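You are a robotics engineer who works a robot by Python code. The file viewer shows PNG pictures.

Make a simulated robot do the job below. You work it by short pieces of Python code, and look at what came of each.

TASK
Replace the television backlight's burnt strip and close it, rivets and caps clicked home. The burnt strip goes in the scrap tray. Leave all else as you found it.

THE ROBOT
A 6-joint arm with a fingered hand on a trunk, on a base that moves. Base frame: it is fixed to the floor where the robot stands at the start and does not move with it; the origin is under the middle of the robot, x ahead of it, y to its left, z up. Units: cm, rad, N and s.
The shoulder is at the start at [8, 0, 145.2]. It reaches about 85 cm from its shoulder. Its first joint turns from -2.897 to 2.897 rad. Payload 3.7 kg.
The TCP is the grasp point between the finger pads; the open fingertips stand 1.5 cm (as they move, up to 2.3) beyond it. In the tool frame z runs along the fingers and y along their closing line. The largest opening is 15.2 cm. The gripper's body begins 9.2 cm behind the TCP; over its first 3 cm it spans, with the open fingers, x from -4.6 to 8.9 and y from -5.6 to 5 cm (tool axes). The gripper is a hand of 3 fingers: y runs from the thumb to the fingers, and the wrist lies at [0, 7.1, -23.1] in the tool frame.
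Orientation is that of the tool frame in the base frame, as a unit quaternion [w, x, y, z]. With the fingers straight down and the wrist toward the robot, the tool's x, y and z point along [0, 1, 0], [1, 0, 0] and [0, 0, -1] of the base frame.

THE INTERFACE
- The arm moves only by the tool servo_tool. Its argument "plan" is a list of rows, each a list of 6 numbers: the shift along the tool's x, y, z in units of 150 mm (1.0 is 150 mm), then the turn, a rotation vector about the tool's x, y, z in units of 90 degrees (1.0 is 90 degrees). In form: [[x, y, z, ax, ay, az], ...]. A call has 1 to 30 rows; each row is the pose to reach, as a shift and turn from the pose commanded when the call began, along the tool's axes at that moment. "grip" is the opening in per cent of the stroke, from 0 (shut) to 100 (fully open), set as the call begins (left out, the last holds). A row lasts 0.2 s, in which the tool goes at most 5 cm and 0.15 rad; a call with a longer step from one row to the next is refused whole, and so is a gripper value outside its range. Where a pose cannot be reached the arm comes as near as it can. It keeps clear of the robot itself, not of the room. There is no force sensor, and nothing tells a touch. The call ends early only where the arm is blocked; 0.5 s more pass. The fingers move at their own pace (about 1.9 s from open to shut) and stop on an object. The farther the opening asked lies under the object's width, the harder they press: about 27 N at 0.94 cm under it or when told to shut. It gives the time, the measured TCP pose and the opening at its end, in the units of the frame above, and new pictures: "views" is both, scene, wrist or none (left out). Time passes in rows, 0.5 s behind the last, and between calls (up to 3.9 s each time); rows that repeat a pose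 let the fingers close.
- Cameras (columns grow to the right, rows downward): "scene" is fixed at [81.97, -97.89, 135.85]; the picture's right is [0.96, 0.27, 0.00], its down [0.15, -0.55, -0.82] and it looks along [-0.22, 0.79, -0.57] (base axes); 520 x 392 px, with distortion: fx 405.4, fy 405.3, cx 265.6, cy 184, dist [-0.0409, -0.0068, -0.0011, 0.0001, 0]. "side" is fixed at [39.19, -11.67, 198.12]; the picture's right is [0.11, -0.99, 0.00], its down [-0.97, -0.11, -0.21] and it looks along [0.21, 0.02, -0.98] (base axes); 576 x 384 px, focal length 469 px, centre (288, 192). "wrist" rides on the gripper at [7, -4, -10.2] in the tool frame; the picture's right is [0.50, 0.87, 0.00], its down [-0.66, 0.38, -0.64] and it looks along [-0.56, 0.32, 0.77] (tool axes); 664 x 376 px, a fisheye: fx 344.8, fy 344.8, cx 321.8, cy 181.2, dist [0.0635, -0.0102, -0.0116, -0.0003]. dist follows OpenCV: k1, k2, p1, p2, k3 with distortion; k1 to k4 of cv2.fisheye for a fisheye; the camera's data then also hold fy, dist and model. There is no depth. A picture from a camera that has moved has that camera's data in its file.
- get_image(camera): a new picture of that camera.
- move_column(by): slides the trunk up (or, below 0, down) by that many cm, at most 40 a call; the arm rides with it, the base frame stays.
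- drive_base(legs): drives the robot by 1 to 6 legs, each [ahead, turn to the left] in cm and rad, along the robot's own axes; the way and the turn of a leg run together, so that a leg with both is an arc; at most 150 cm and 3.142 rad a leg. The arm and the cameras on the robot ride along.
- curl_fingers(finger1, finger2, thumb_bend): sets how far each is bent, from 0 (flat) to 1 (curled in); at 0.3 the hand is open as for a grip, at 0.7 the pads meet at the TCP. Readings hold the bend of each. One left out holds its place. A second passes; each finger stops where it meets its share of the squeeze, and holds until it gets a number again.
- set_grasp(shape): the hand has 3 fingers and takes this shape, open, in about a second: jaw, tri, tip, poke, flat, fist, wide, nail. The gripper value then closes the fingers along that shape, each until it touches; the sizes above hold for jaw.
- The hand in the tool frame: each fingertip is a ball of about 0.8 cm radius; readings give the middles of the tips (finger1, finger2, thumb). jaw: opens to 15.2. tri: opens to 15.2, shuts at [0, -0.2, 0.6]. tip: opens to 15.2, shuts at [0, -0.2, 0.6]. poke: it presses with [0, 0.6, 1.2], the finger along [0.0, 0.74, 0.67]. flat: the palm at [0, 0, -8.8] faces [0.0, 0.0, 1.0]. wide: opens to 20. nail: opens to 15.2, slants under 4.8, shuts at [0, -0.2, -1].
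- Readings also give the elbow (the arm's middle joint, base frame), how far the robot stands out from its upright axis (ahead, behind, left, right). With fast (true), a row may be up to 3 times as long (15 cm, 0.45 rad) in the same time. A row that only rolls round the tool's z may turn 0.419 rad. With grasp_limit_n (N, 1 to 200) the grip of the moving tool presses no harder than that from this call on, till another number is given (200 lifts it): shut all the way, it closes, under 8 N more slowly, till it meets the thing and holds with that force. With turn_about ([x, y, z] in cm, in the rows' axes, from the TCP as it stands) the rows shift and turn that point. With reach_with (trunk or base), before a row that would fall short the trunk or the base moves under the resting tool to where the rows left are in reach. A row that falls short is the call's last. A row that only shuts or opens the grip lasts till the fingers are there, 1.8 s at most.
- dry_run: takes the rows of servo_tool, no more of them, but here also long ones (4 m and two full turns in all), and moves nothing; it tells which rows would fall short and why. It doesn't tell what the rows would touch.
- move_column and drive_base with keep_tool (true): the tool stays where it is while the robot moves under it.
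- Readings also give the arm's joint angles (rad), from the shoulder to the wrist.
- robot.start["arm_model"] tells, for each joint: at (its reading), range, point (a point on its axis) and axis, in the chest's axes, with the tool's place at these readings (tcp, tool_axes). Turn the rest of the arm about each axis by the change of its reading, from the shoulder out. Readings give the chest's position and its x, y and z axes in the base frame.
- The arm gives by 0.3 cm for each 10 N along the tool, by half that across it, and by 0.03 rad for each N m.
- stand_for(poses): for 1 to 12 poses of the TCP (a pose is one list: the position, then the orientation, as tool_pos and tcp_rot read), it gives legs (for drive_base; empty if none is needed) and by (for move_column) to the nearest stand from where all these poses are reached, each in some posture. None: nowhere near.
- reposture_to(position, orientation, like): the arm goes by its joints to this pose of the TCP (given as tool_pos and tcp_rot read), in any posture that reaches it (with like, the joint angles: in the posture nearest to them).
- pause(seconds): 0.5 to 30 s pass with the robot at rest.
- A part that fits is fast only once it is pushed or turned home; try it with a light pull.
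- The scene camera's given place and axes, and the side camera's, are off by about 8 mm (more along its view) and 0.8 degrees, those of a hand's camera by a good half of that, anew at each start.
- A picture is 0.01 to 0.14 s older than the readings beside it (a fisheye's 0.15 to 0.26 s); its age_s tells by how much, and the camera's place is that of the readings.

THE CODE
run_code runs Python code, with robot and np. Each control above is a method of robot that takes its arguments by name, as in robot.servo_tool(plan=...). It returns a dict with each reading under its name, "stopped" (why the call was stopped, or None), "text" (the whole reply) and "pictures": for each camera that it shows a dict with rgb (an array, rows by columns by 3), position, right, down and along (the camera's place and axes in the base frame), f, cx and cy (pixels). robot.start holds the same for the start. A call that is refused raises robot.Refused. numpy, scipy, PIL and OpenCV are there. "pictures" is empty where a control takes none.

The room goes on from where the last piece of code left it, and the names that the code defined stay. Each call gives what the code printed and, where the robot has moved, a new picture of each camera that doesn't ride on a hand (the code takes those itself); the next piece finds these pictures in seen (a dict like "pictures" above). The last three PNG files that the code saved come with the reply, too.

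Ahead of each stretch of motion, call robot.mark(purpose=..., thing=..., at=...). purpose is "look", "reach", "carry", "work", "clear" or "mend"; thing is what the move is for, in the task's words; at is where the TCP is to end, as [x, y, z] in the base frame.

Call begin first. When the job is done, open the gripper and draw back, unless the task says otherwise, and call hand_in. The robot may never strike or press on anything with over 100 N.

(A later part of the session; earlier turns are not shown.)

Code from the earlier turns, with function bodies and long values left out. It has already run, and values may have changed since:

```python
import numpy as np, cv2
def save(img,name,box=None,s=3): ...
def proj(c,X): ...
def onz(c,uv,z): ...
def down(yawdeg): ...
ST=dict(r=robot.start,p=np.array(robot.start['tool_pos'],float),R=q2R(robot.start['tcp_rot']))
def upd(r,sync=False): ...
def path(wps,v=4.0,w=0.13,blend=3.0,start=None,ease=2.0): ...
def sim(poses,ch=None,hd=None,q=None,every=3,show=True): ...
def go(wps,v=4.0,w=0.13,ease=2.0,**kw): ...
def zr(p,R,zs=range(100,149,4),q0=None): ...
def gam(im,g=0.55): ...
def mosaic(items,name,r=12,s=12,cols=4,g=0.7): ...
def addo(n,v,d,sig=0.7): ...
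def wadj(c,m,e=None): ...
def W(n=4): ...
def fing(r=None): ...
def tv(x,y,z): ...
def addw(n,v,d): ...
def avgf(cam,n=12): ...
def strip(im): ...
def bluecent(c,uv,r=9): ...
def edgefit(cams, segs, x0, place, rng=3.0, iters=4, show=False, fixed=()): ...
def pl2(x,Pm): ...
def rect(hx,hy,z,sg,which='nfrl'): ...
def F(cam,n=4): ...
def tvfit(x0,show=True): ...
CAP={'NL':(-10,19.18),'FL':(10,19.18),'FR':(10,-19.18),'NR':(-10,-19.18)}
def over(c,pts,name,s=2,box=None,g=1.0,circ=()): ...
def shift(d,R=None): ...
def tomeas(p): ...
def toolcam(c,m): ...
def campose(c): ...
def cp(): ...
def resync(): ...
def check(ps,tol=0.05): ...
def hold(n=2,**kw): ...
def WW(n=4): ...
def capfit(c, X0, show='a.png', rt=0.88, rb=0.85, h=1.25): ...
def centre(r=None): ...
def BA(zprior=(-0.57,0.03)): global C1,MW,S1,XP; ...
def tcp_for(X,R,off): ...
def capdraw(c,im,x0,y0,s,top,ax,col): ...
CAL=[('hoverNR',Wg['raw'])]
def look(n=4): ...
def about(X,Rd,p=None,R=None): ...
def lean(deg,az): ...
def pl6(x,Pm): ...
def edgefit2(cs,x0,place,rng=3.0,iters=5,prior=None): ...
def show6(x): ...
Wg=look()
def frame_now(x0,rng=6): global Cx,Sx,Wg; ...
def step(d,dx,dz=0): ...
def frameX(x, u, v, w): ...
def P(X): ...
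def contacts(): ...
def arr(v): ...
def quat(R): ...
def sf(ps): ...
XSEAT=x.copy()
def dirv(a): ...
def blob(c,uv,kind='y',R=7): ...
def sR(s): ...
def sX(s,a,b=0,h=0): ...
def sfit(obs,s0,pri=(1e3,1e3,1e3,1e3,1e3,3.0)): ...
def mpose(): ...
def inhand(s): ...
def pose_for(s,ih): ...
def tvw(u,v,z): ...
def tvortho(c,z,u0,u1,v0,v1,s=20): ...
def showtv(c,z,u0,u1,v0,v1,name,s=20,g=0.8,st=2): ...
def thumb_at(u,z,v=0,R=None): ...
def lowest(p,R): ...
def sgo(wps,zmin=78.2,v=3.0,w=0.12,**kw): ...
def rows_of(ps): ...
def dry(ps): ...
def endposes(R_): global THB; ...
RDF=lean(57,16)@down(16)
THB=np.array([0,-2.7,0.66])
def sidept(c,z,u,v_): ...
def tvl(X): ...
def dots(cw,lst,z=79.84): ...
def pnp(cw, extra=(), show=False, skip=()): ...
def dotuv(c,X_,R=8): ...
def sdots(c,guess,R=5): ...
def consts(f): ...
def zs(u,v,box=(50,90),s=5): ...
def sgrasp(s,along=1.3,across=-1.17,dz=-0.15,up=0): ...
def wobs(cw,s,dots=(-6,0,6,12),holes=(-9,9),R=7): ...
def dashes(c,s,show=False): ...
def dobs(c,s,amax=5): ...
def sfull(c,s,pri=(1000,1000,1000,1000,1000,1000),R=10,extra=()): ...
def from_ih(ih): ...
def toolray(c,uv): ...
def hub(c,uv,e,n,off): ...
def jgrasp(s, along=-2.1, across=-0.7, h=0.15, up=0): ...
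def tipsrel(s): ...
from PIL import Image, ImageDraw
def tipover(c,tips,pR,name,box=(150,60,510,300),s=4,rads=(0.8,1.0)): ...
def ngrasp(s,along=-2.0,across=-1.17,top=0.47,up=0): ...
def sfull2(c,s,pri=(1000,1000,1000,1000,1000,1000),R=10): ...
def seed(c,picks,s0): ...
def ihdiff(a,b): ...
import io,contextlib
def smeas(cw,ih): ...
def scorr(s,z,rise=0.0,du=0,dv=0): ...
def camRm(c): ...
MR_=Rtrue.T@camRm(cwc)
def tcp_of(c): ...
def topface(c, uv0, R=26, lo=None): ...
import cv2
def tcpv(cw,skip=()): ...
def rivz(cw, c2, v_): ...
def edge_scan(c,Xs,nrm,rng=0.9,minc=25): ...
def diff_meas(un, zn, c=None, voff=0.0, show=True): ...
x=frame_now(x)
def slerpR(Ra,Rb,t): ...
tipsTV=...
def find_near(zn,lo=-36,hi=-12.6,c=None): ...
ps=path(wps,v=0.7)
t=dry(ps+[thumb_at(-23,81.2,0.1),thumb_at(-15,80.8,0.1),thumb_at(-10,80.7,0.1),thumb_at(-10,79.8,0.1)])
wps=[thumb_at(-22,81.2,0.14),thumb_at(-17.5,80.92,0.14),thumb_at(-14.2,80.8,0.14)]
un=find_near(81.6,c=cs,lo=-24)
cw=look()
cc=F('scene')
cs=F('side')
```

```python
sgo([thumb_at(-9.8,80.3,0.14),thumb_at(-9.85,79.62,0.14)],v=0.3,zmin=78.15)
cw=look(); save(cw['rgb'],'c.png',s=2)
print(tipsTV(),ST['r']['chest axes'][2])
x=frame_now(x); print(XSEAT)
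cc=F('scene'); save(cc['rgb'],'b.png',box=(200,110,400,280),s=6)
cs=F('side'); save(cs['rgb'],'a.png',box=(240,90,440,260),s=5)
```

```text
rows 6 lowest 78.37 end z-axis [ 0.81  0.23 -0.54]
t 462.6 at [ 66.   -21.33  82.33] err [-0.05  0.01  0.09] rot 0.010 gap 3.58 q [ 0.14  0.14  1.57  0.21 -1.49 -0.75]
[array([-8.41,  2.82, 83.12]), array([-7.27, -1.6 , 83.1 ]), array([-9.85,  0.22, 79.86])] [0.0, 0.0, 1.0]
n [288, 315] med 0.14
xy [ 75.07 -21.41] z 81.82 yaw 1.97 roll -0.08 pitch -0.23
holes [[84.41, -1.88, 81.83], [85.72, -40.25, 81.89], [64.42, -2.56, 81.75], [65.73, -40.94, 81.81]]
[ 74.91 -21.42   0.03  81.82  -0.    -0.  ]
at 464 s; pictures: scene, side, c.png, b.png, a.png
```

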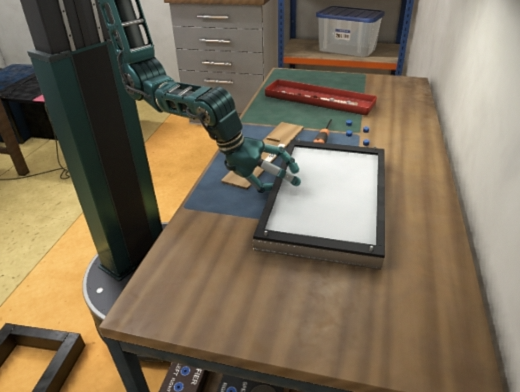

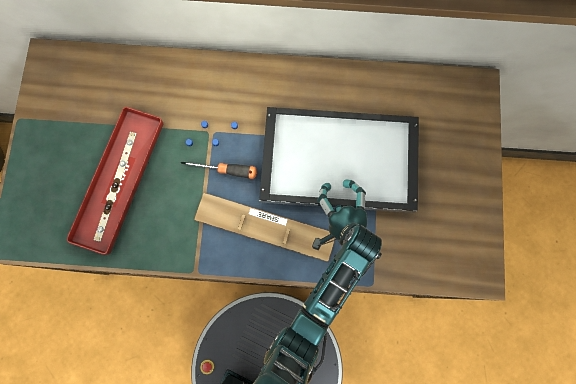

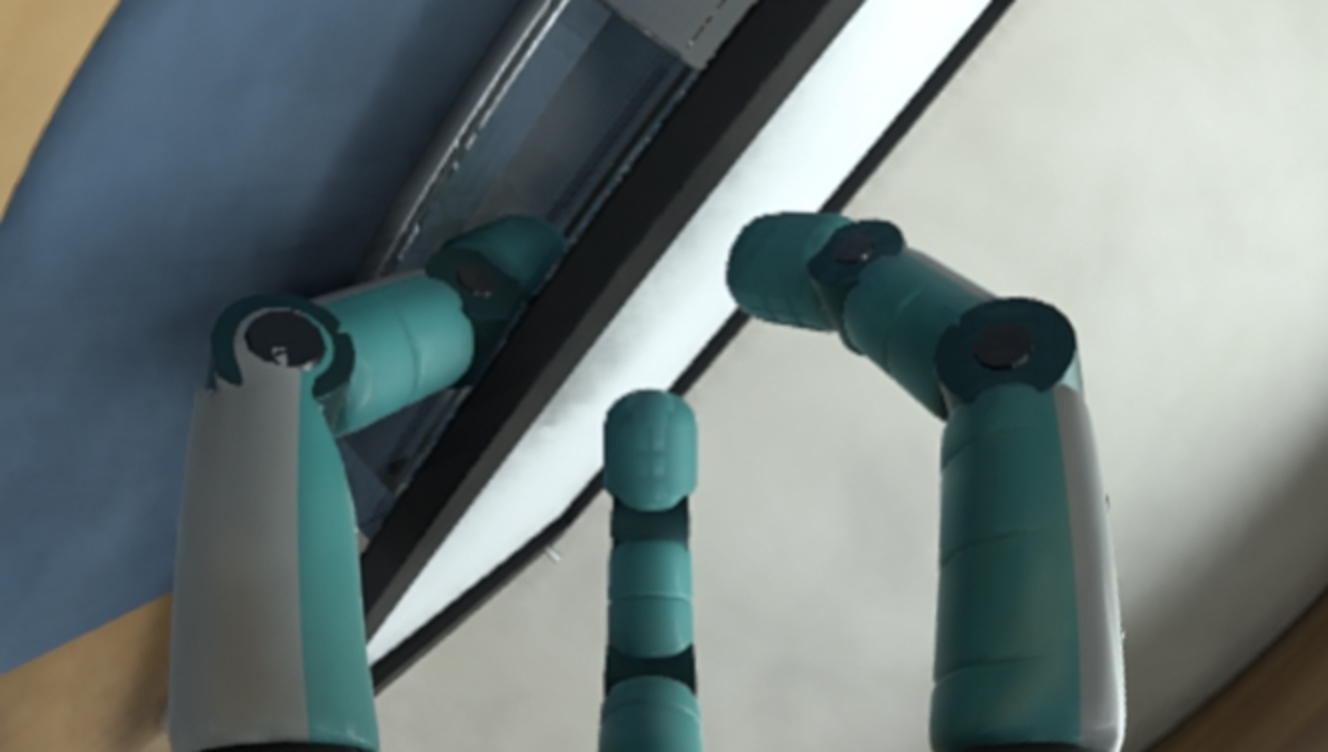

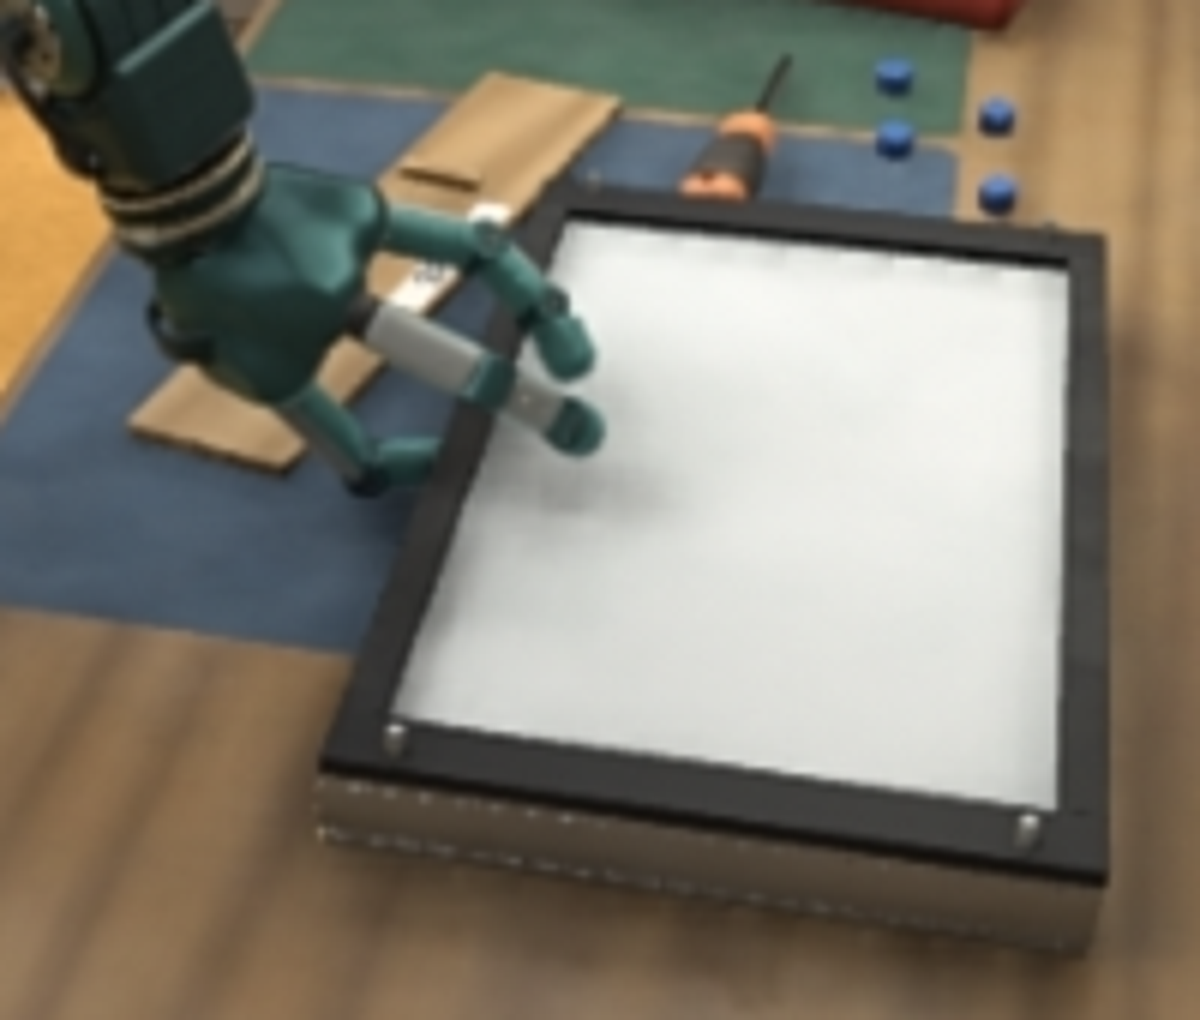

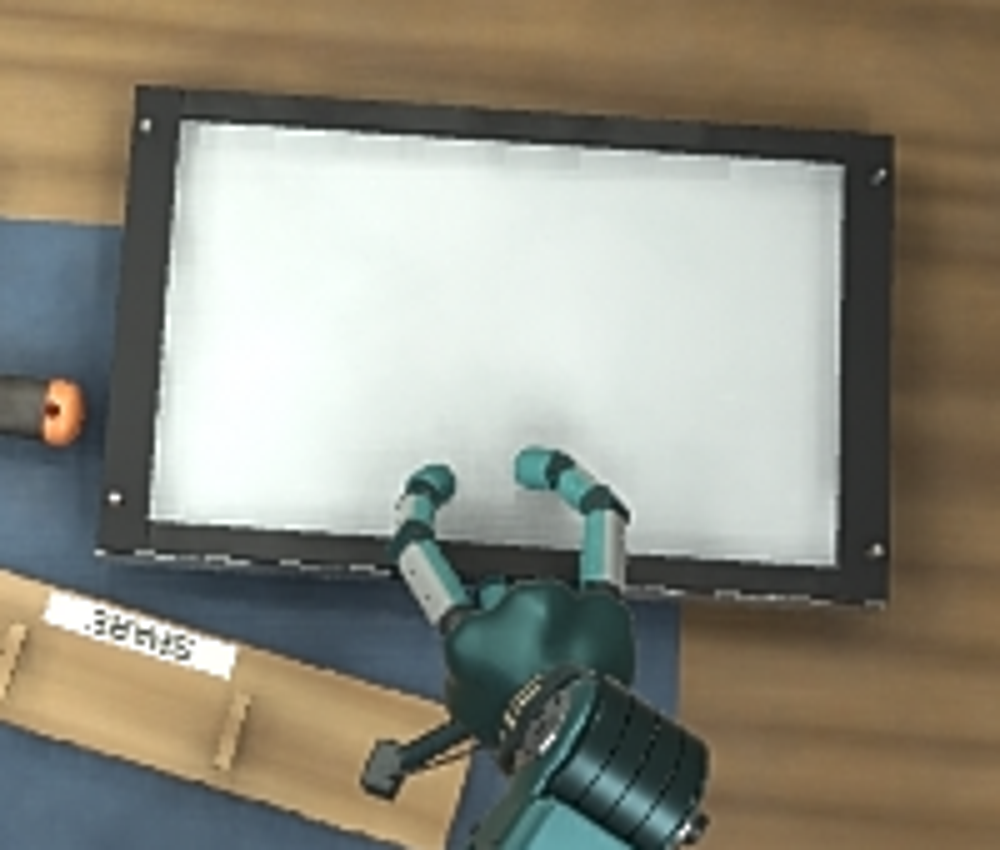

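```python
print('card corners',[np.round(tvl(np.ravel(onz(cc,(200+(u+.5)/6-.5,110+(v+.5)/6-.5),78.5))),1) for u,v in ((128,420),(285,462))])
POST={k:tvw(u_,v_,83.5) for k,(u_,v_) in CAP.items()}
CP={'a':np.array([75.92,18.81,79.11]),'b':np.array([76.73,11.84,79.11]),'c':np.array([81.97,7.42,79.11]),'d':np.array([81.5,15.5,79.11])}
def zrs(p,R,zs=range(100,141,3)):
    with contextlib.redirect_stdout(io.StringIO()) as f: zr(p,R,zs)
    t=f.getvalue().strip(); i=t.find('] ')
    return t[i+2:i+12].replace(' q','').strip()
for nm,P_ in list(POST.items())+[(k,v+np.array([0,0,0.35])) for k,v in CP.items()]:
    print(nm,np.round(P_,1),[(y,zrs(P_,down(y))) for y in (100,122,140,155,170,185)])
```

```text
card corners [array([-26.5,   1.9,  78.5]), array([-19.3,   0.4,  78.5])]
NL [64.4 -2.6 83.5] [(100, 'z 127 139'), (122, 'z 118 139'), (140, 'z 115 139'), (155, 'z 112 139'), (170, 'z 112 139'), (185, 'none')]
FL [84.4 -1.9 83.5] [(100, 'none'), (122, 'none'), (140, 'z 100 115'), (155, 'z 100 121'), (170, 'z 100 124'), (185, 'none')]
FR [ 85.7 -40.2  83.5] [(100, 'none'), (122, 'none'), (140, 'none'), (155, 'none'), (170, 'none'), (185, 'none')]
NR [ 65.7 -40.9  83.5] [(100, 'z 100 139'), (122, 'z 100 139'), (140, 'z 139 139'), (155, 'none'), (170, 'none'), (185, 'none')]
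a [75.9 18.8 79.5] [(100, 'none'), (122, 'none'), (140, 'z 100 112'), (155, 'z 100 118'), (170, 'z 100 124'), (185, 'z 100 124')]
b [76.7 11.8 79.5] [(100, 'none'), (122, 'z 100 115'), (140, 'z 100 121'), (155, 'z 100 127'), (170, 'z 100 127'), (185, 'z 100 130')]
c [82.   7.4 79.5] [(100, 'none'), (122, 'none'), (140, 'z 100 109'), (155, 'z 100 118'), (170, 'z 100 121'), (185, 'z 100 121')]
d [81.5 15.5 79.5] [(100, 'none'), (122, 'none'), (140, 'none'), (155, 'none'), (170, 'z 100 109'), (185, 'z 100 115')]
at 464 s; pictures: none, as the robot has not moved
```

```python
R160=down(160)
wA=thumb_at(-14.3,79.68,-0.9)
wB=thumb_at(-15.6,84.5,-1.0)
wC=(np.array([66,-6,95.0]),slerpR(RDF,R160,0.5))
wD=(np.r_[CP['b'][:2],96.0],R160)
ps=path([wB,wC,wD],v=3.0,w=0.13,start=wA); print(len(ps)); print(dry([wA]+ps))
for p_,R_ in ps[:8]: print(np.round(tvl(p_+R_@THB),1),np.round(lowest(p_,R_),1))
sim([wA]+ps)
```

```text
24
every row is in reach
fingertips at the last pose, as now bent (base frame): [[74.6, 10.3, 95.7], [76.1, 14.5, 95.7], [79.0, 11.0, 95.7]]
[-14.5  -0.9  80.4] 79.1
[-15.   -0.9  82.4] 81.1
[-15.2  -0.4  84.5] 83.3
[-14.8   0.8  85.5] 84.5
[-14.1   2.1  86.4] 85.5
[-13.4   3.5  87.2] 86.5
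[-12.7   4.9  88. ] 87.6
[-11.9   6.3  88.9] 88.8
0 [ 61.6 -22.5  82.3] q [ 0.24  0.05  1.69  0.22 -1.54 -0.84] e0.00 dq0.12 el [ 25. -12. 100.] wr [ 47. -27. 101.]
3 [ 60.7 -22.   87.1] q [ 0.24  0.04  1.89  0.21 -1.72 -0.86] e0.00 dq0.08 el [ 25. -12. 100.] wr [ 46. -26. 106.]
6 [ 62.2 -17.3  89.7] q [ 0.09  0.1   1.96  0.09 -1.8  -1.07] e0.00 dq0.07 el [ 27. -12. 100.] wr [ 49. -23. 109.]
9 [ 63.9 -12.3  92. ] q [-0.09  0.19  1.98 -0.04 -1.86 -1.3 ] e0.00 dq0.08 el [ 30. -12. 101.] wr [ 53. -18. 113.]
12 [65.5 -7.4 94.3] q [-0.26  0.3   1.95 -0.18 -1.9  -1.56] e0.00 dq0.09 el [ 34. -11. 102.] wr [ 56. -12. 116.]
15 [68.3 -2.2 95.2] q [-0.44  0.44  1.8  -0.3  -1.83 -1.8 ] e0.00 dq0.08 el [ 38.  -8. 104.] wr [ 61.  -6. 118.]
18 [71.5  3.1 95.5] q [-0.59  0.59  1.55 -0.39 -1.69 -2.03] e0.00 dq0.09 el [ 42.  -4. 107.] wr [ 65.   2. 119.]
21 [74.6  8.3 95.8] q [-0.71  0.76  1.23 -0.45 -1.51 -2.24] e0.00 dq0.12 el [ 45.  -0. 112.] wr [ 68.   9. 119.]
24 [76.7 11.8 96. ] q [-0.79  0.9   0.94 -0.49 -1.34 -2.36] e0.00 dq0.04 el [ 47.   3. 115.] wr [ 70.  14. 119.]
at 464 s; pictures: scene, side
```

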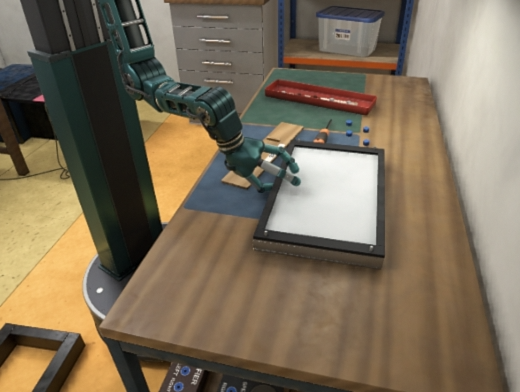

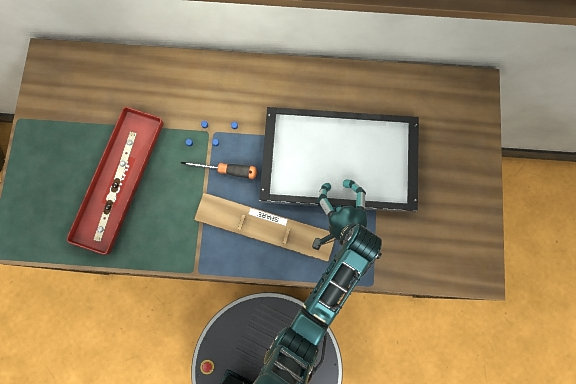

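```python
robot.mark(purpose='clear',thing='diffuser',at=[float(v) for v in np.round(wA[0],1)])
sgo([wA],v=1.0,zmin=78.15)
print(tipsTV())
if ST['r']['stopped'] is None and tipsTV()[2][0]<-13.7:
    robot.mark(purpose='reach',thing='cap',at=[76.7,11.8,79.5])
    go([wB,wC,wD],v=3.0,w=0.13,grip=19)
    Rkeep=ST['R'].copy(); off=ST['p']-mpose()[0]
    r=robot.move_column(by=-14.0); upd(r,True); ST['R']=Rkeep
    print(r['tool_pos'],r['chest position'])
    cw=look(); save(cw['rgb'],'c.png',s=2)
    X=capfit(cw,CP['b'],'a.png',rt=.9,rb=.88); print(X, 'cap - tcp', np.round(np.ravel(X)[:3]-mpose()[0],2))
```

```text
rows 7 lowest 78.37 end z-axis [ 0.81  0.23 -0.54]
t 465.4 at [ 61.58 -22.4   82.35] err [-0.06  0.13  0.05] rot 0.009 gap 3.5 q [ 0.24  0.04  1.69  0.23 -1.54 -0.84]
[array([-12.87,   1.92,  83.14]), array([-11.72,  -2.51,  83.11]), array([-14.31,  -0.69,  79.88])]
t 470.5 at [76.47 12.04 96.4 ] err [-0.26  0.2   0.4 ] rot 0.007 gap 2.83 q [-0.79  0.89  0.97 -0.49 -1.35 -2.36]
[76.49, 11.87, 82.52] [12.8, -6.99, 119.88]
cap [76.84 11.93 79.11] med 0.48 rel hand [ 0.15 -0.07 -3.27]
[76.84 11.93 79.11] cap - tcp [ 0.32  0.03 -3.23]
at 473 s; pictures: scene, side, c.png, a.png
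```

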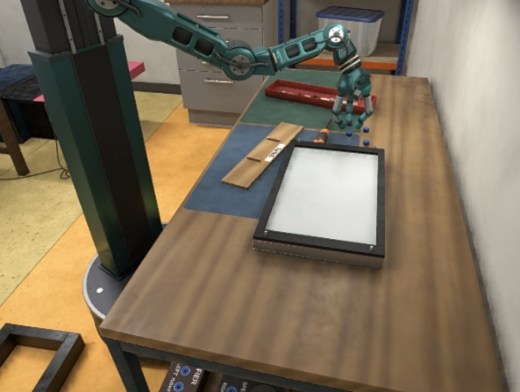

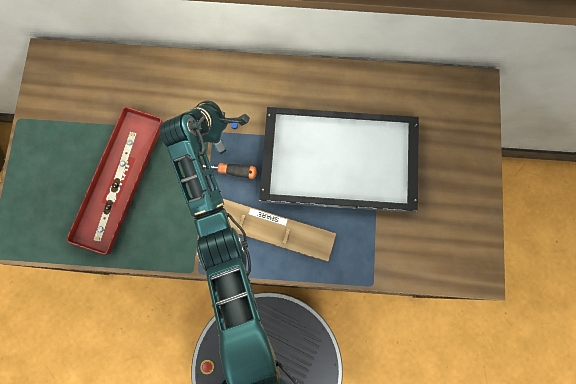

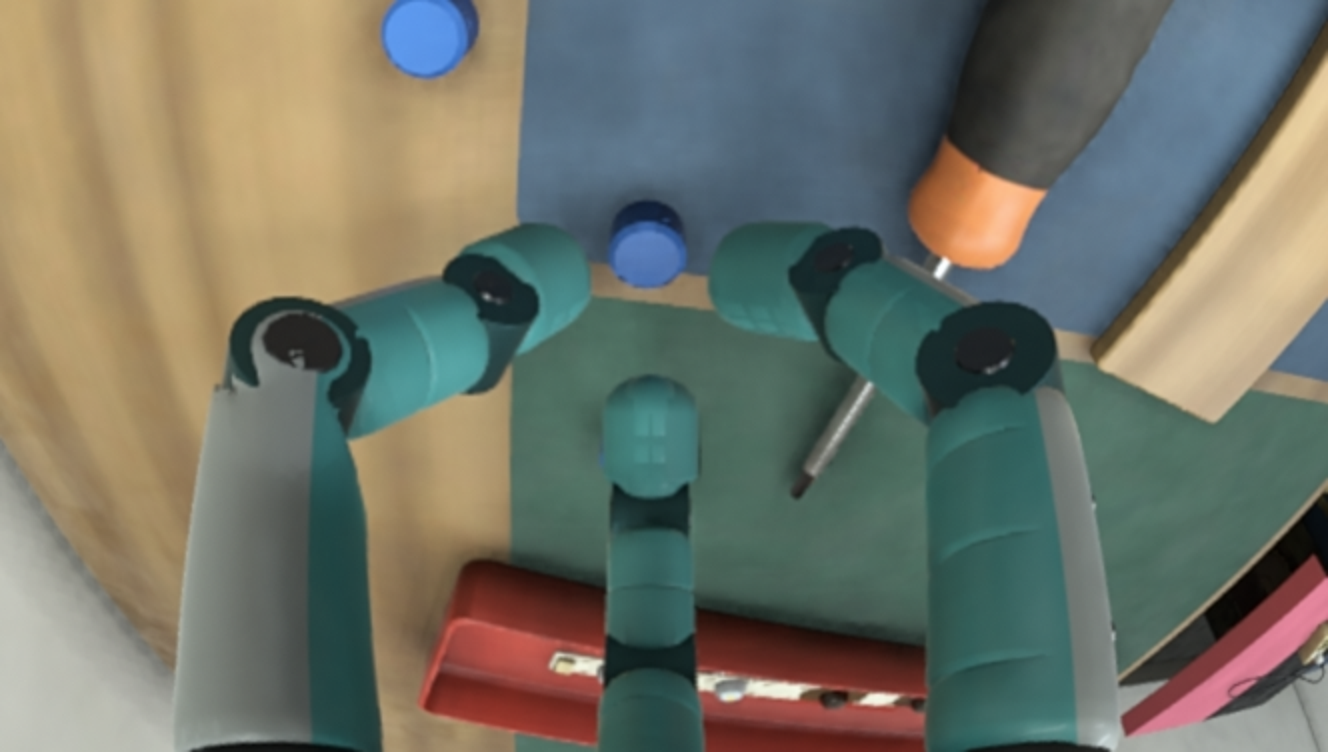

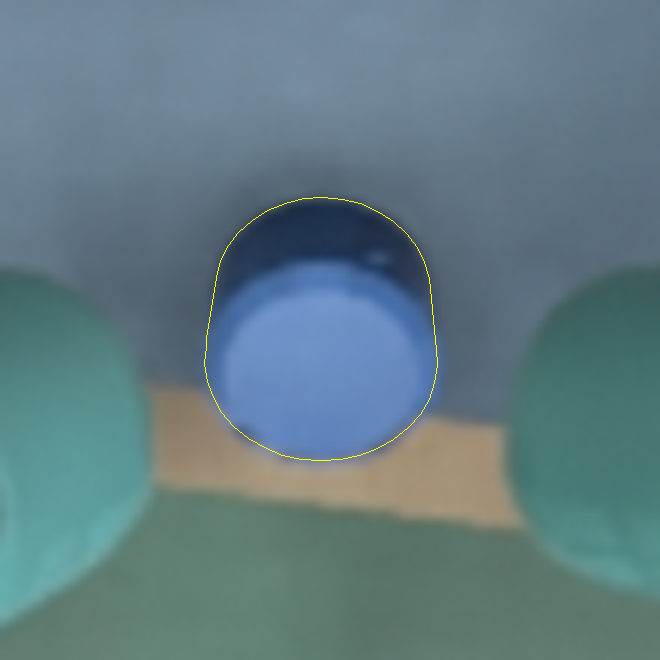

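```python
def relhand(cw,X):
    pt_,Rt_=tcp_of2(cw); return np.array(X)-pt_
MP2=np.array([7.12,-4.19,-10.38]); 
def tcp_of2(c):
    R=camRm(c)@MR_.T; return np.array(c['position'])-R@MP2,R
print(relhand(cw,X))
d=np.array([0.15,-0.05,-2.95])
go([(ST['p']+np.array([d[0],d[1],-1.0]),R160),(ST['p']+d,R160)],v=0.8)
hold(3,grip=6.5)
cw=look(); save(cw['rgb'],'b.png',box=(220,80,440,260),s=5)
print(ST['r']['fingertips'],ST['r']['finger_gap'],ST['r']['tool_pos'],np.round(tcp_of2(cw)[0],2))
if ST['r']['finger_gap']>1.2:
    robot.mark(purpose='carry',thing='cap',at=[64.4,-2.6,83.5])
    off=ST['p']-mpose()[0]; print('off',off)
    wps=[(ST['p']+np.array([0,0,3.0]),R160),(np.array([72.5,6,86.5]),R160),(np.r_[POST['NL'][:2],86.0]+off,R160)]
    t=dry(path(wps,v=2.4)); print(t)
    if 'every row' in t:
        go(wps,v=2.4)
        cw=look(); save(cw['rgb'],'c.png',s=2)
        over(cw,[np.r_[POST['NL'][:2],z] for z in (81.85,82.75)]+[np.r_[tcp_of2(cw)[0][:2],z] for z in (81.85,82.75)],'a.png',s=8,box=(270,90,385,200))
```

```text
[ 0.14  0.06 -3.28]
t 474.6 at [76.54 11.79 79.61] err [-0.1  -0.03  0.04] rot 0.008 gap 2.8 q [-0.79  0.88  0.88 -0.5  -1.27 -2.31]
t 476.1 at [76.56 11.81 79.46] err [-0.08 -0.01 -0.11] rot 0.008 gap 1.58 q [-0.79  0.88  0.88 -0.5  -1.26 -2.31]
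[[1.27, 0.74, 0.55], [-1.23, 0.75, 0.52], [0.0, -1.41, 0.45]] 1.58 [76.56, 11.8, 79.46] [76.67 11.81 79.59]
off [0.08 0.02 0.11]
every row is in reach
fingertips at the last pose, as now bent (base frame): [[63.4, -3.6, 85.3], [64.3, -1.2, 85.4], [65.8, -3.1, 85.4]]
t 479.5 at [64.46 -2.52 85.8 ] err [ 0.01  0.03 -0.31] rot 0.011 gap 1.58 q [-0.59  0.48  1.96 -0.38 -1.8  -2.75]
at 480 s; pictures: scene, side, b.png, c.png, a.png
```

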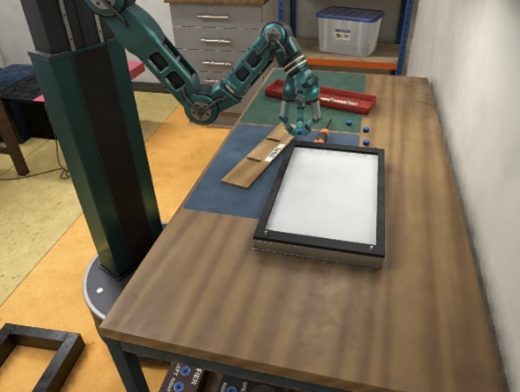

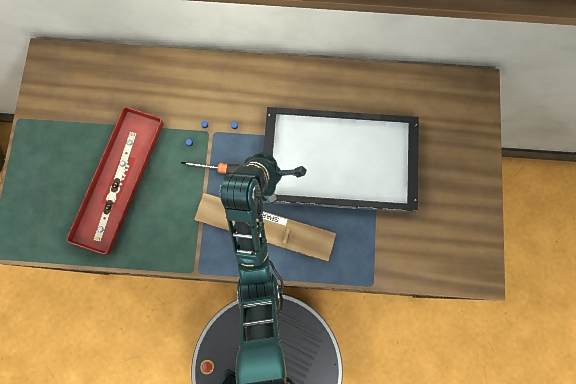

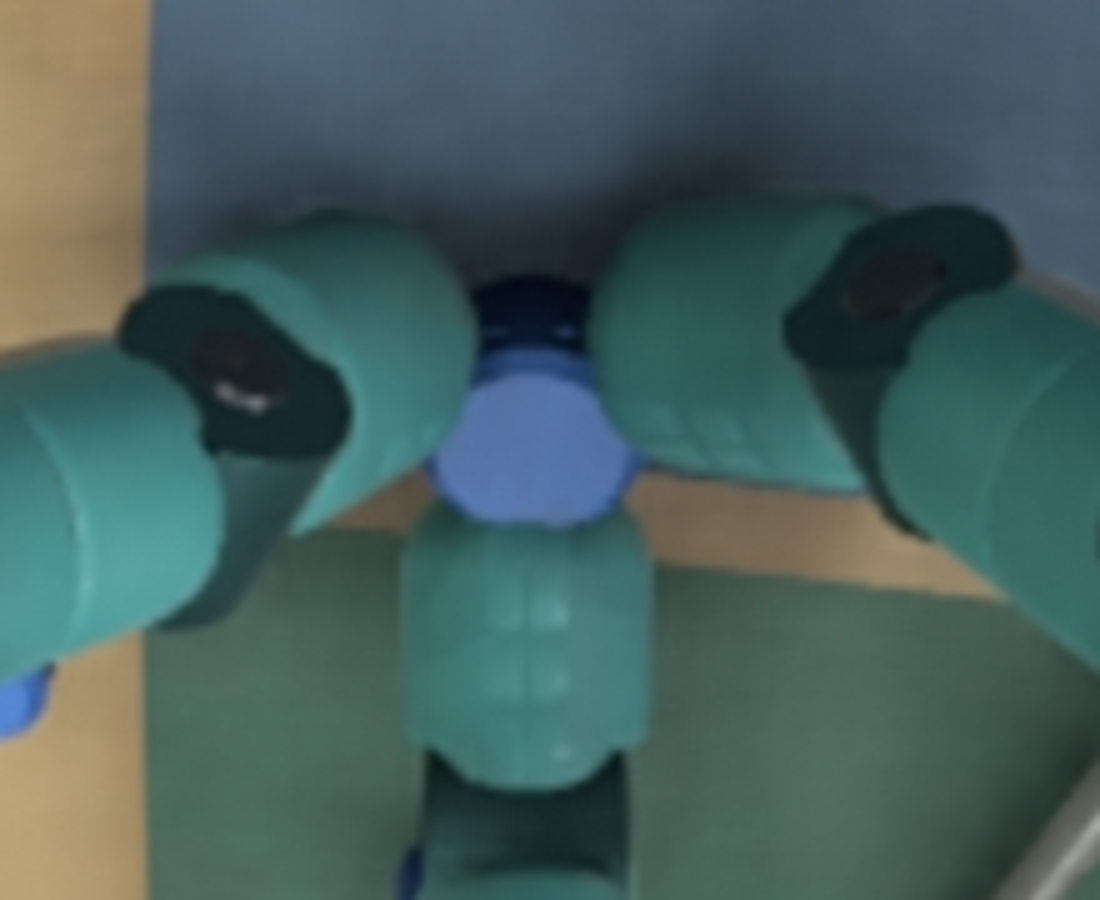

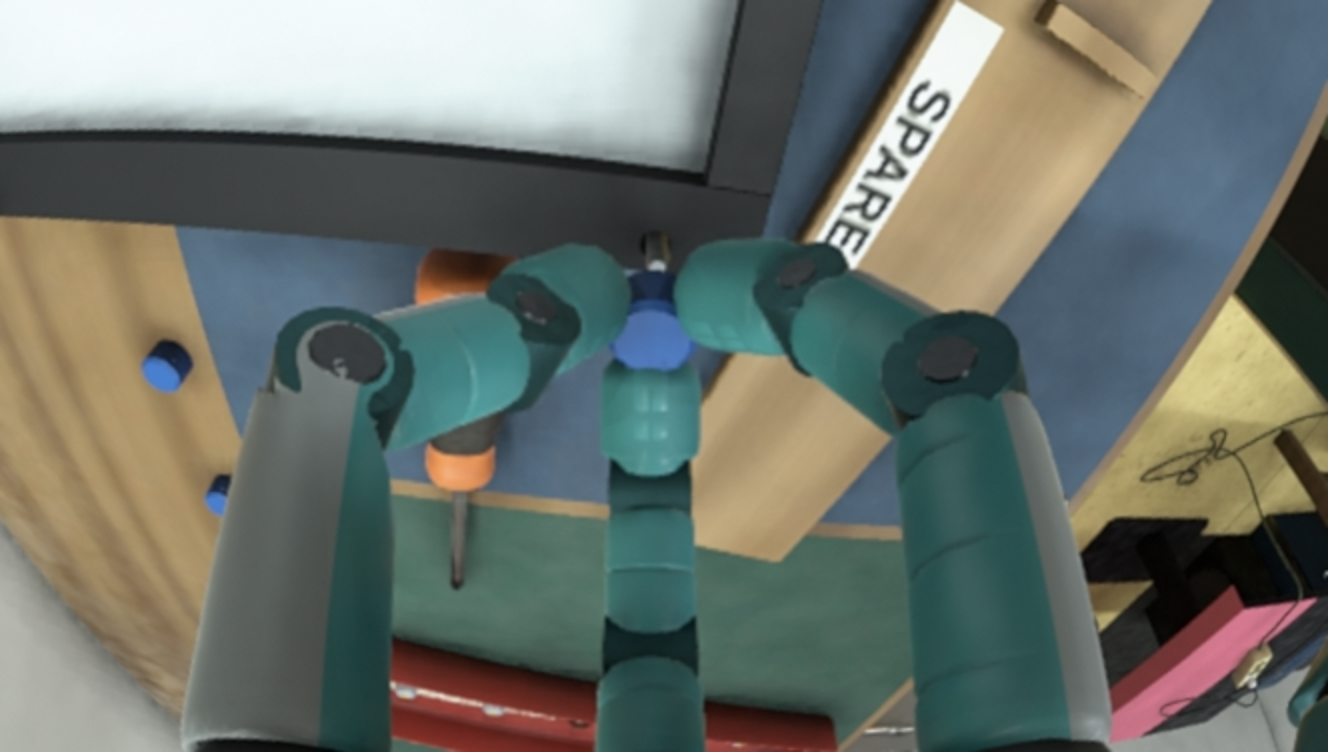

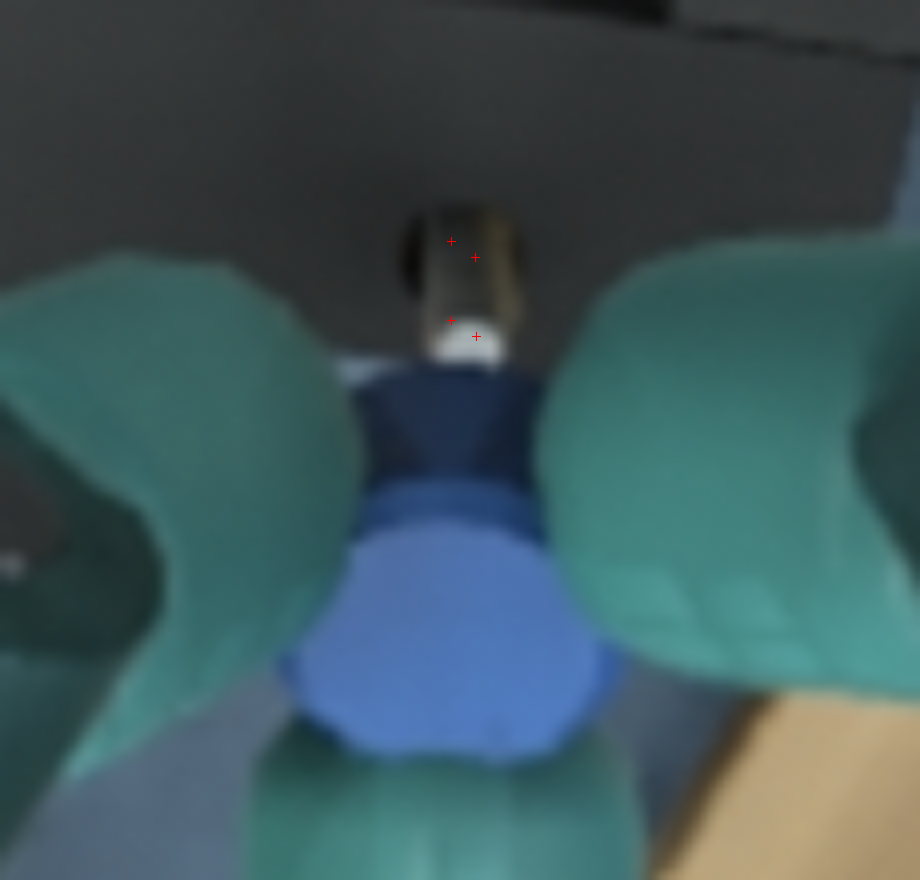

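```python
def zp(u,v,box=(270,90),s=8): return (box[0]+(u+.5)/s-.5, box[1]+(v+.5)/s-.5)
Xb=np.ravel(onz(cw,zp(468,255),81.87)); Xt=np.ravel(onz(cw,zp(470,345),82.82)); pt_,Rt_=tcp_of2(cw)
print(Xb,Xt,pt_,np.round(Rt_[:,2],3))
tg=(Xb+Xt)/2; capc=pt_+Rt_@np.array([0,0,1.2])
d=np.r_[tg[:2]-capc[:2],83.14+0.48+0.25-pt_[2]]; print(d)
robot.mark(purpose='work',thing='cap',at=[64.4,-2.6,83.5])
p0=ST['p'].copy()
go([(p0+np.array([d[0],d[1],-0.7]),R160),(p0+d,R160)],v=0.4)
cw=look(); save(cw['rgb'],'a.png',box=(220,80,440,260),s=5)
print(np.round(tcp_of2(cw)[0],2),ST['r']['chest axes'][2],ST['r']['fingertips'])
```

```text
[64.42 -2.58 81.87] [64.4  -2.54 82.82] [64.53 -2.65 85.9 ] [ 0.01  0.   -1.  ]
[-0.13  0.08 -2.03]
t 481.9 at [64.44 -2.47 83.8 ] err [ 0.12 -0.   -0.28] rot 0.007 gap 1.61 q [-0.59  0.44  1.93 -0.37 -1.74 -2.73]
[64.43 -2.64 83.78] [0.0, 0.0, 1.0] [[1.27, 0.74, 0.55], [-1.23, 0.75, 0.52], [0.03, -1.26, 0.49]]
at 482 s; pictures: scene, side, a.png
```

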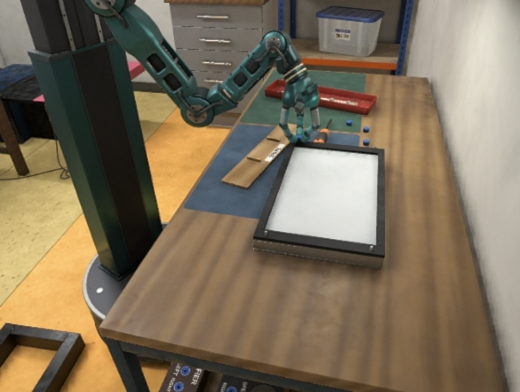

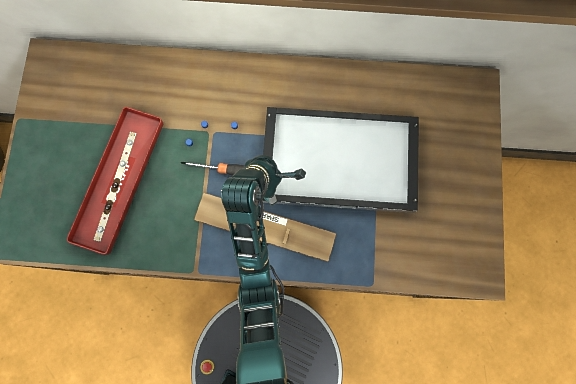

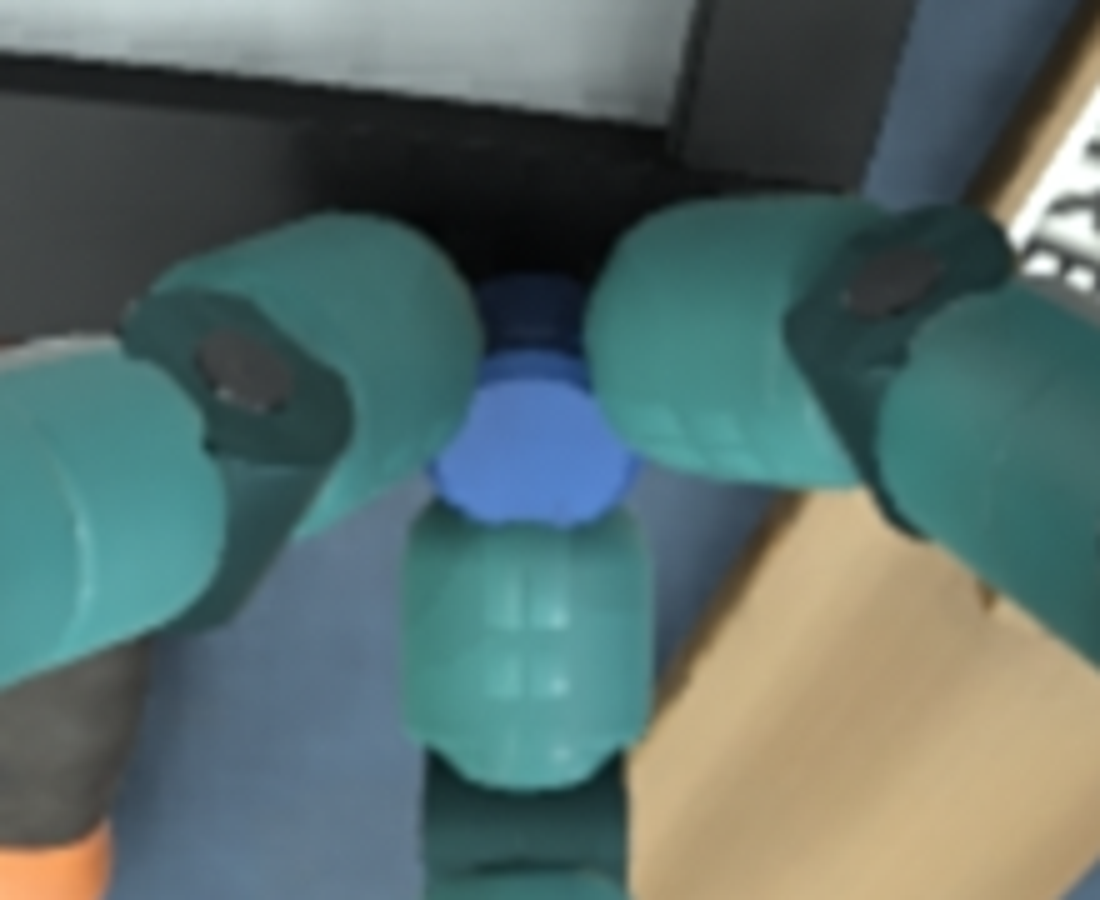

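```python
def press_pull(R,depth=1.0,back=0.35,up=0.35):
    pN=ST['p'].copy()
    go([(pN+np.array([0,0,-depth]),R)],v=0.3)
    cw=look(); save(cw['rgb'],'a.png',box=(220,80,440,260),s=5); c1=cw
    print('pressed',np.round(tcp_of2(cw)[0],2),ST['r']['chest axes'][2],ST['r']['fingertips'])
    go([(pN+np.array([0,0,-back]),R)],v=0.35,grip=6.5,grasp_limit_n=2)
    go([(pN+np.array([0,0,up]),R)],v=0.2)
    cw=look(); save(cw['rgb'],'b.png',box=(220,80,440,260),s=5)
    print('pulled',np.round(tcp_of2(cw)[0],2),ST['r']['chest axes'][2],ST['r']['fingertips'])
    return c1,cw
c1_,c2_=press_pull(R160)
```

```text
t 484.1 at [64.37 -2.5  83.32] err [ 0.05 -0.03  0.24] rot 0.013 gap 1.7 q [-0.59  0.43  1.92 -0.37 -1.72 -2.72]
pressed [64.56 -2.54 83.22] [-0.0015, -0.0001, 1.0] [[1.18, 0.68, 0.51], [-1.09, 0.65, 0.5], [-0.01, -1.29, 0.35]]
t 485.9 at [64.44 -2.51 83.44] err [ 0.12 -0.04 -0.29] rot 0.006 gap 1.61 q [-0.59  0.43  1.92 -0.37 -1.73 -2.72]
t 487.6 at [64.44 -2.49 84.17] err [ 0.12 -0.02 -0.26] rot 0.006 gap 1.66 q [-0.59  0.45  1.94 -0.38 -1.76 -2.73]
pulled [64.42 -2.57 84.27] [0.0, 0.0001, 1.0] [[1.4, 0.82, 0.62], [-1.46, 0.8, 0.59], [-0.01, -1.58, 0.57]]
at 488 s; pictures: scene, side, a.png, b.png
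```

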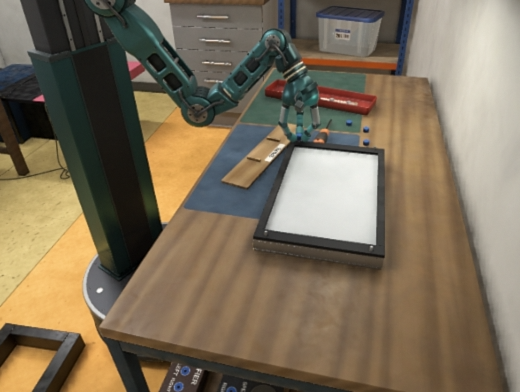

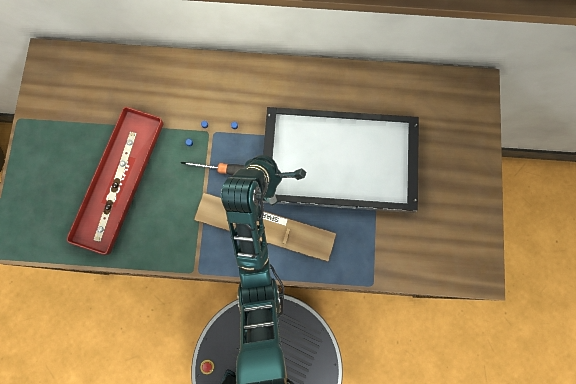

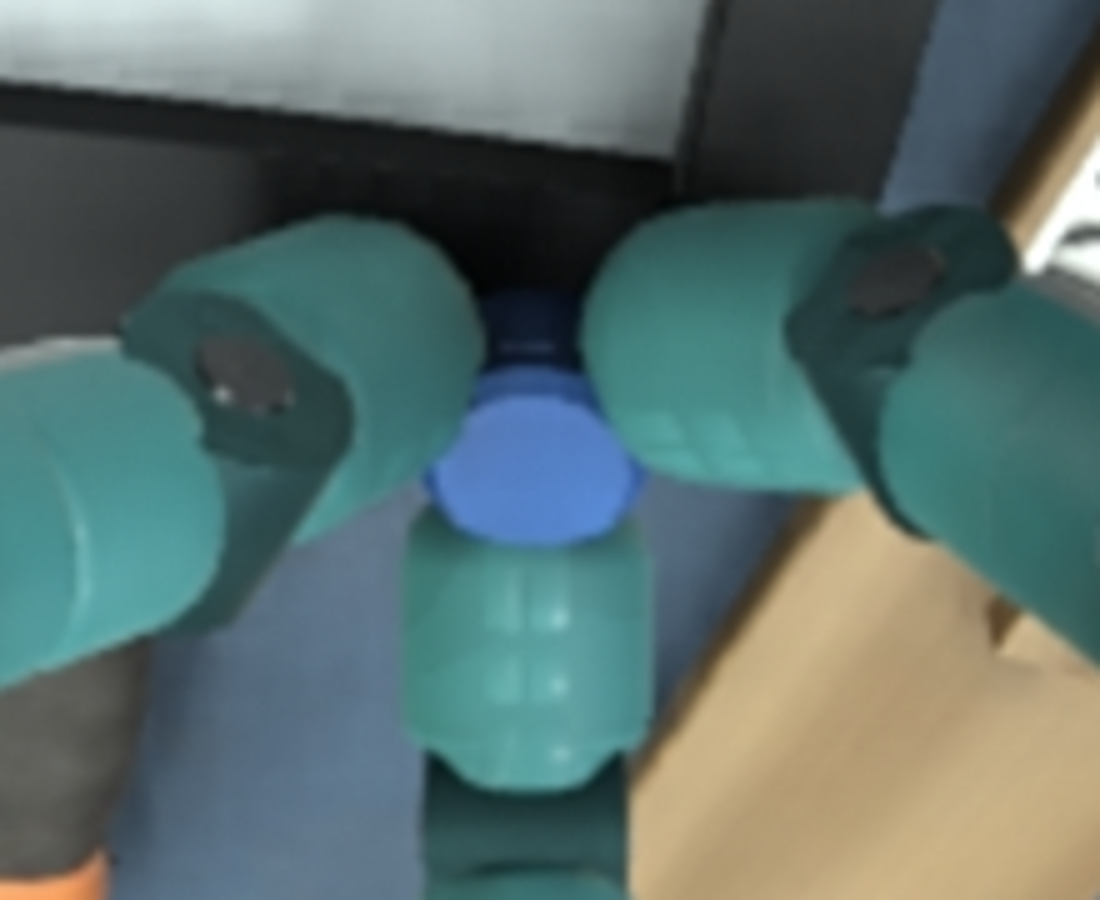

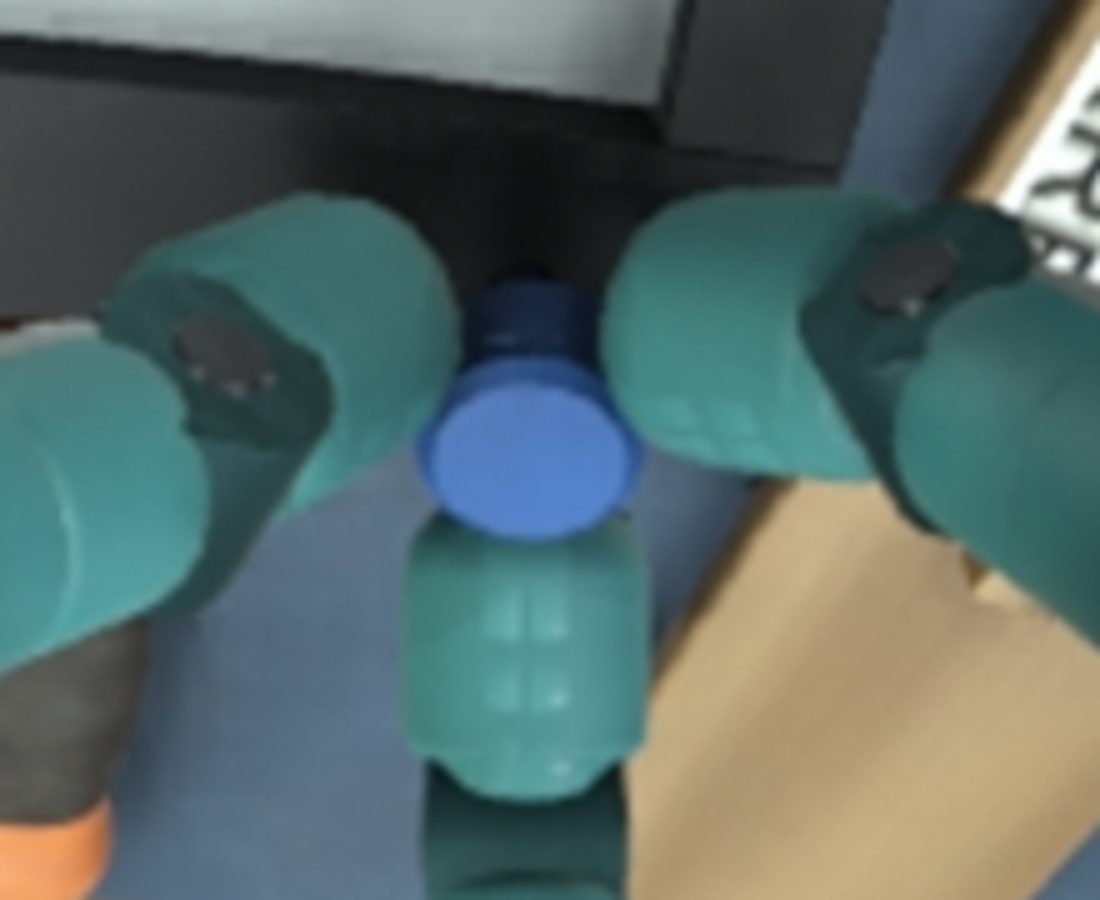

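```python
def ortho_tv(c,z,u0,u1,v0,v1,s=60):
    U,V_=np.meshgrid(np.arange(u0,u1,1/s),np.arange(v1,v0,-1/s))
    P_=np.array([tvw(0,0,z)])+np.outer(U.ravel(),tvw(1,0,0)-tvw(0,0,0))+np.outer(V_.ravel(),tvw(0,1,0)-tvw(0,0,0))
    uv=np.array(proj(c,P_)).reshape(U.shape+(2,)).astype(np.float32)
    return cv2.remap(c['rgb'],uv[...,0],uv[...,1],cv2.INTER_CUBIC)
def grid(im,u0,v1,s=60):
    im=im.copy()
    for u in (-12.5,-10.9,-10): cv2.line(im,(int((u-u0)*s),0),(int((u-u0)*s),im.shape[0]),(255,0,0),1)
    for v in (17.6,19.18,20): cv2.line(im,(0,int((v1-v)*s)),(im.shape[1],int((v1-v)*s)),(255,0,0),1)
    return im
ims=[grid(gam(ortho_tv(c,81.87,-13.5,-6.5,14.5,22),0.55).astype(np.uint8),-13.5,22) for c in (c1_,c2_)]
Image.fromarray(np.hstack(ims)).save('a.png')
print([ (n, np.round(c['tp'],1)) for n,c in CAL] )
print(np.round(Wg['position'],1))
save(Wg['rgb'],'b.png',box=(220,80,440,260),s=5)
```

```text
[('hoverNR', array([ 65.9, -41. ,  85.7])), ('gripNR', array([ 65.6, -40.8,  83.6])), ('heldNR', array([ 65.6, -40.8,  85.8])), ('parkNR', array([76.6, 11.9, 80.1])), ('hoverBar', array([ 64. , -21.7,  85.3])), ('hoverBar2', array([ 62.8, -21.9,  85. ]))]
[ 53.4 -17.4  84.5]
at 488 s; pictures: a.png, b.png
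```

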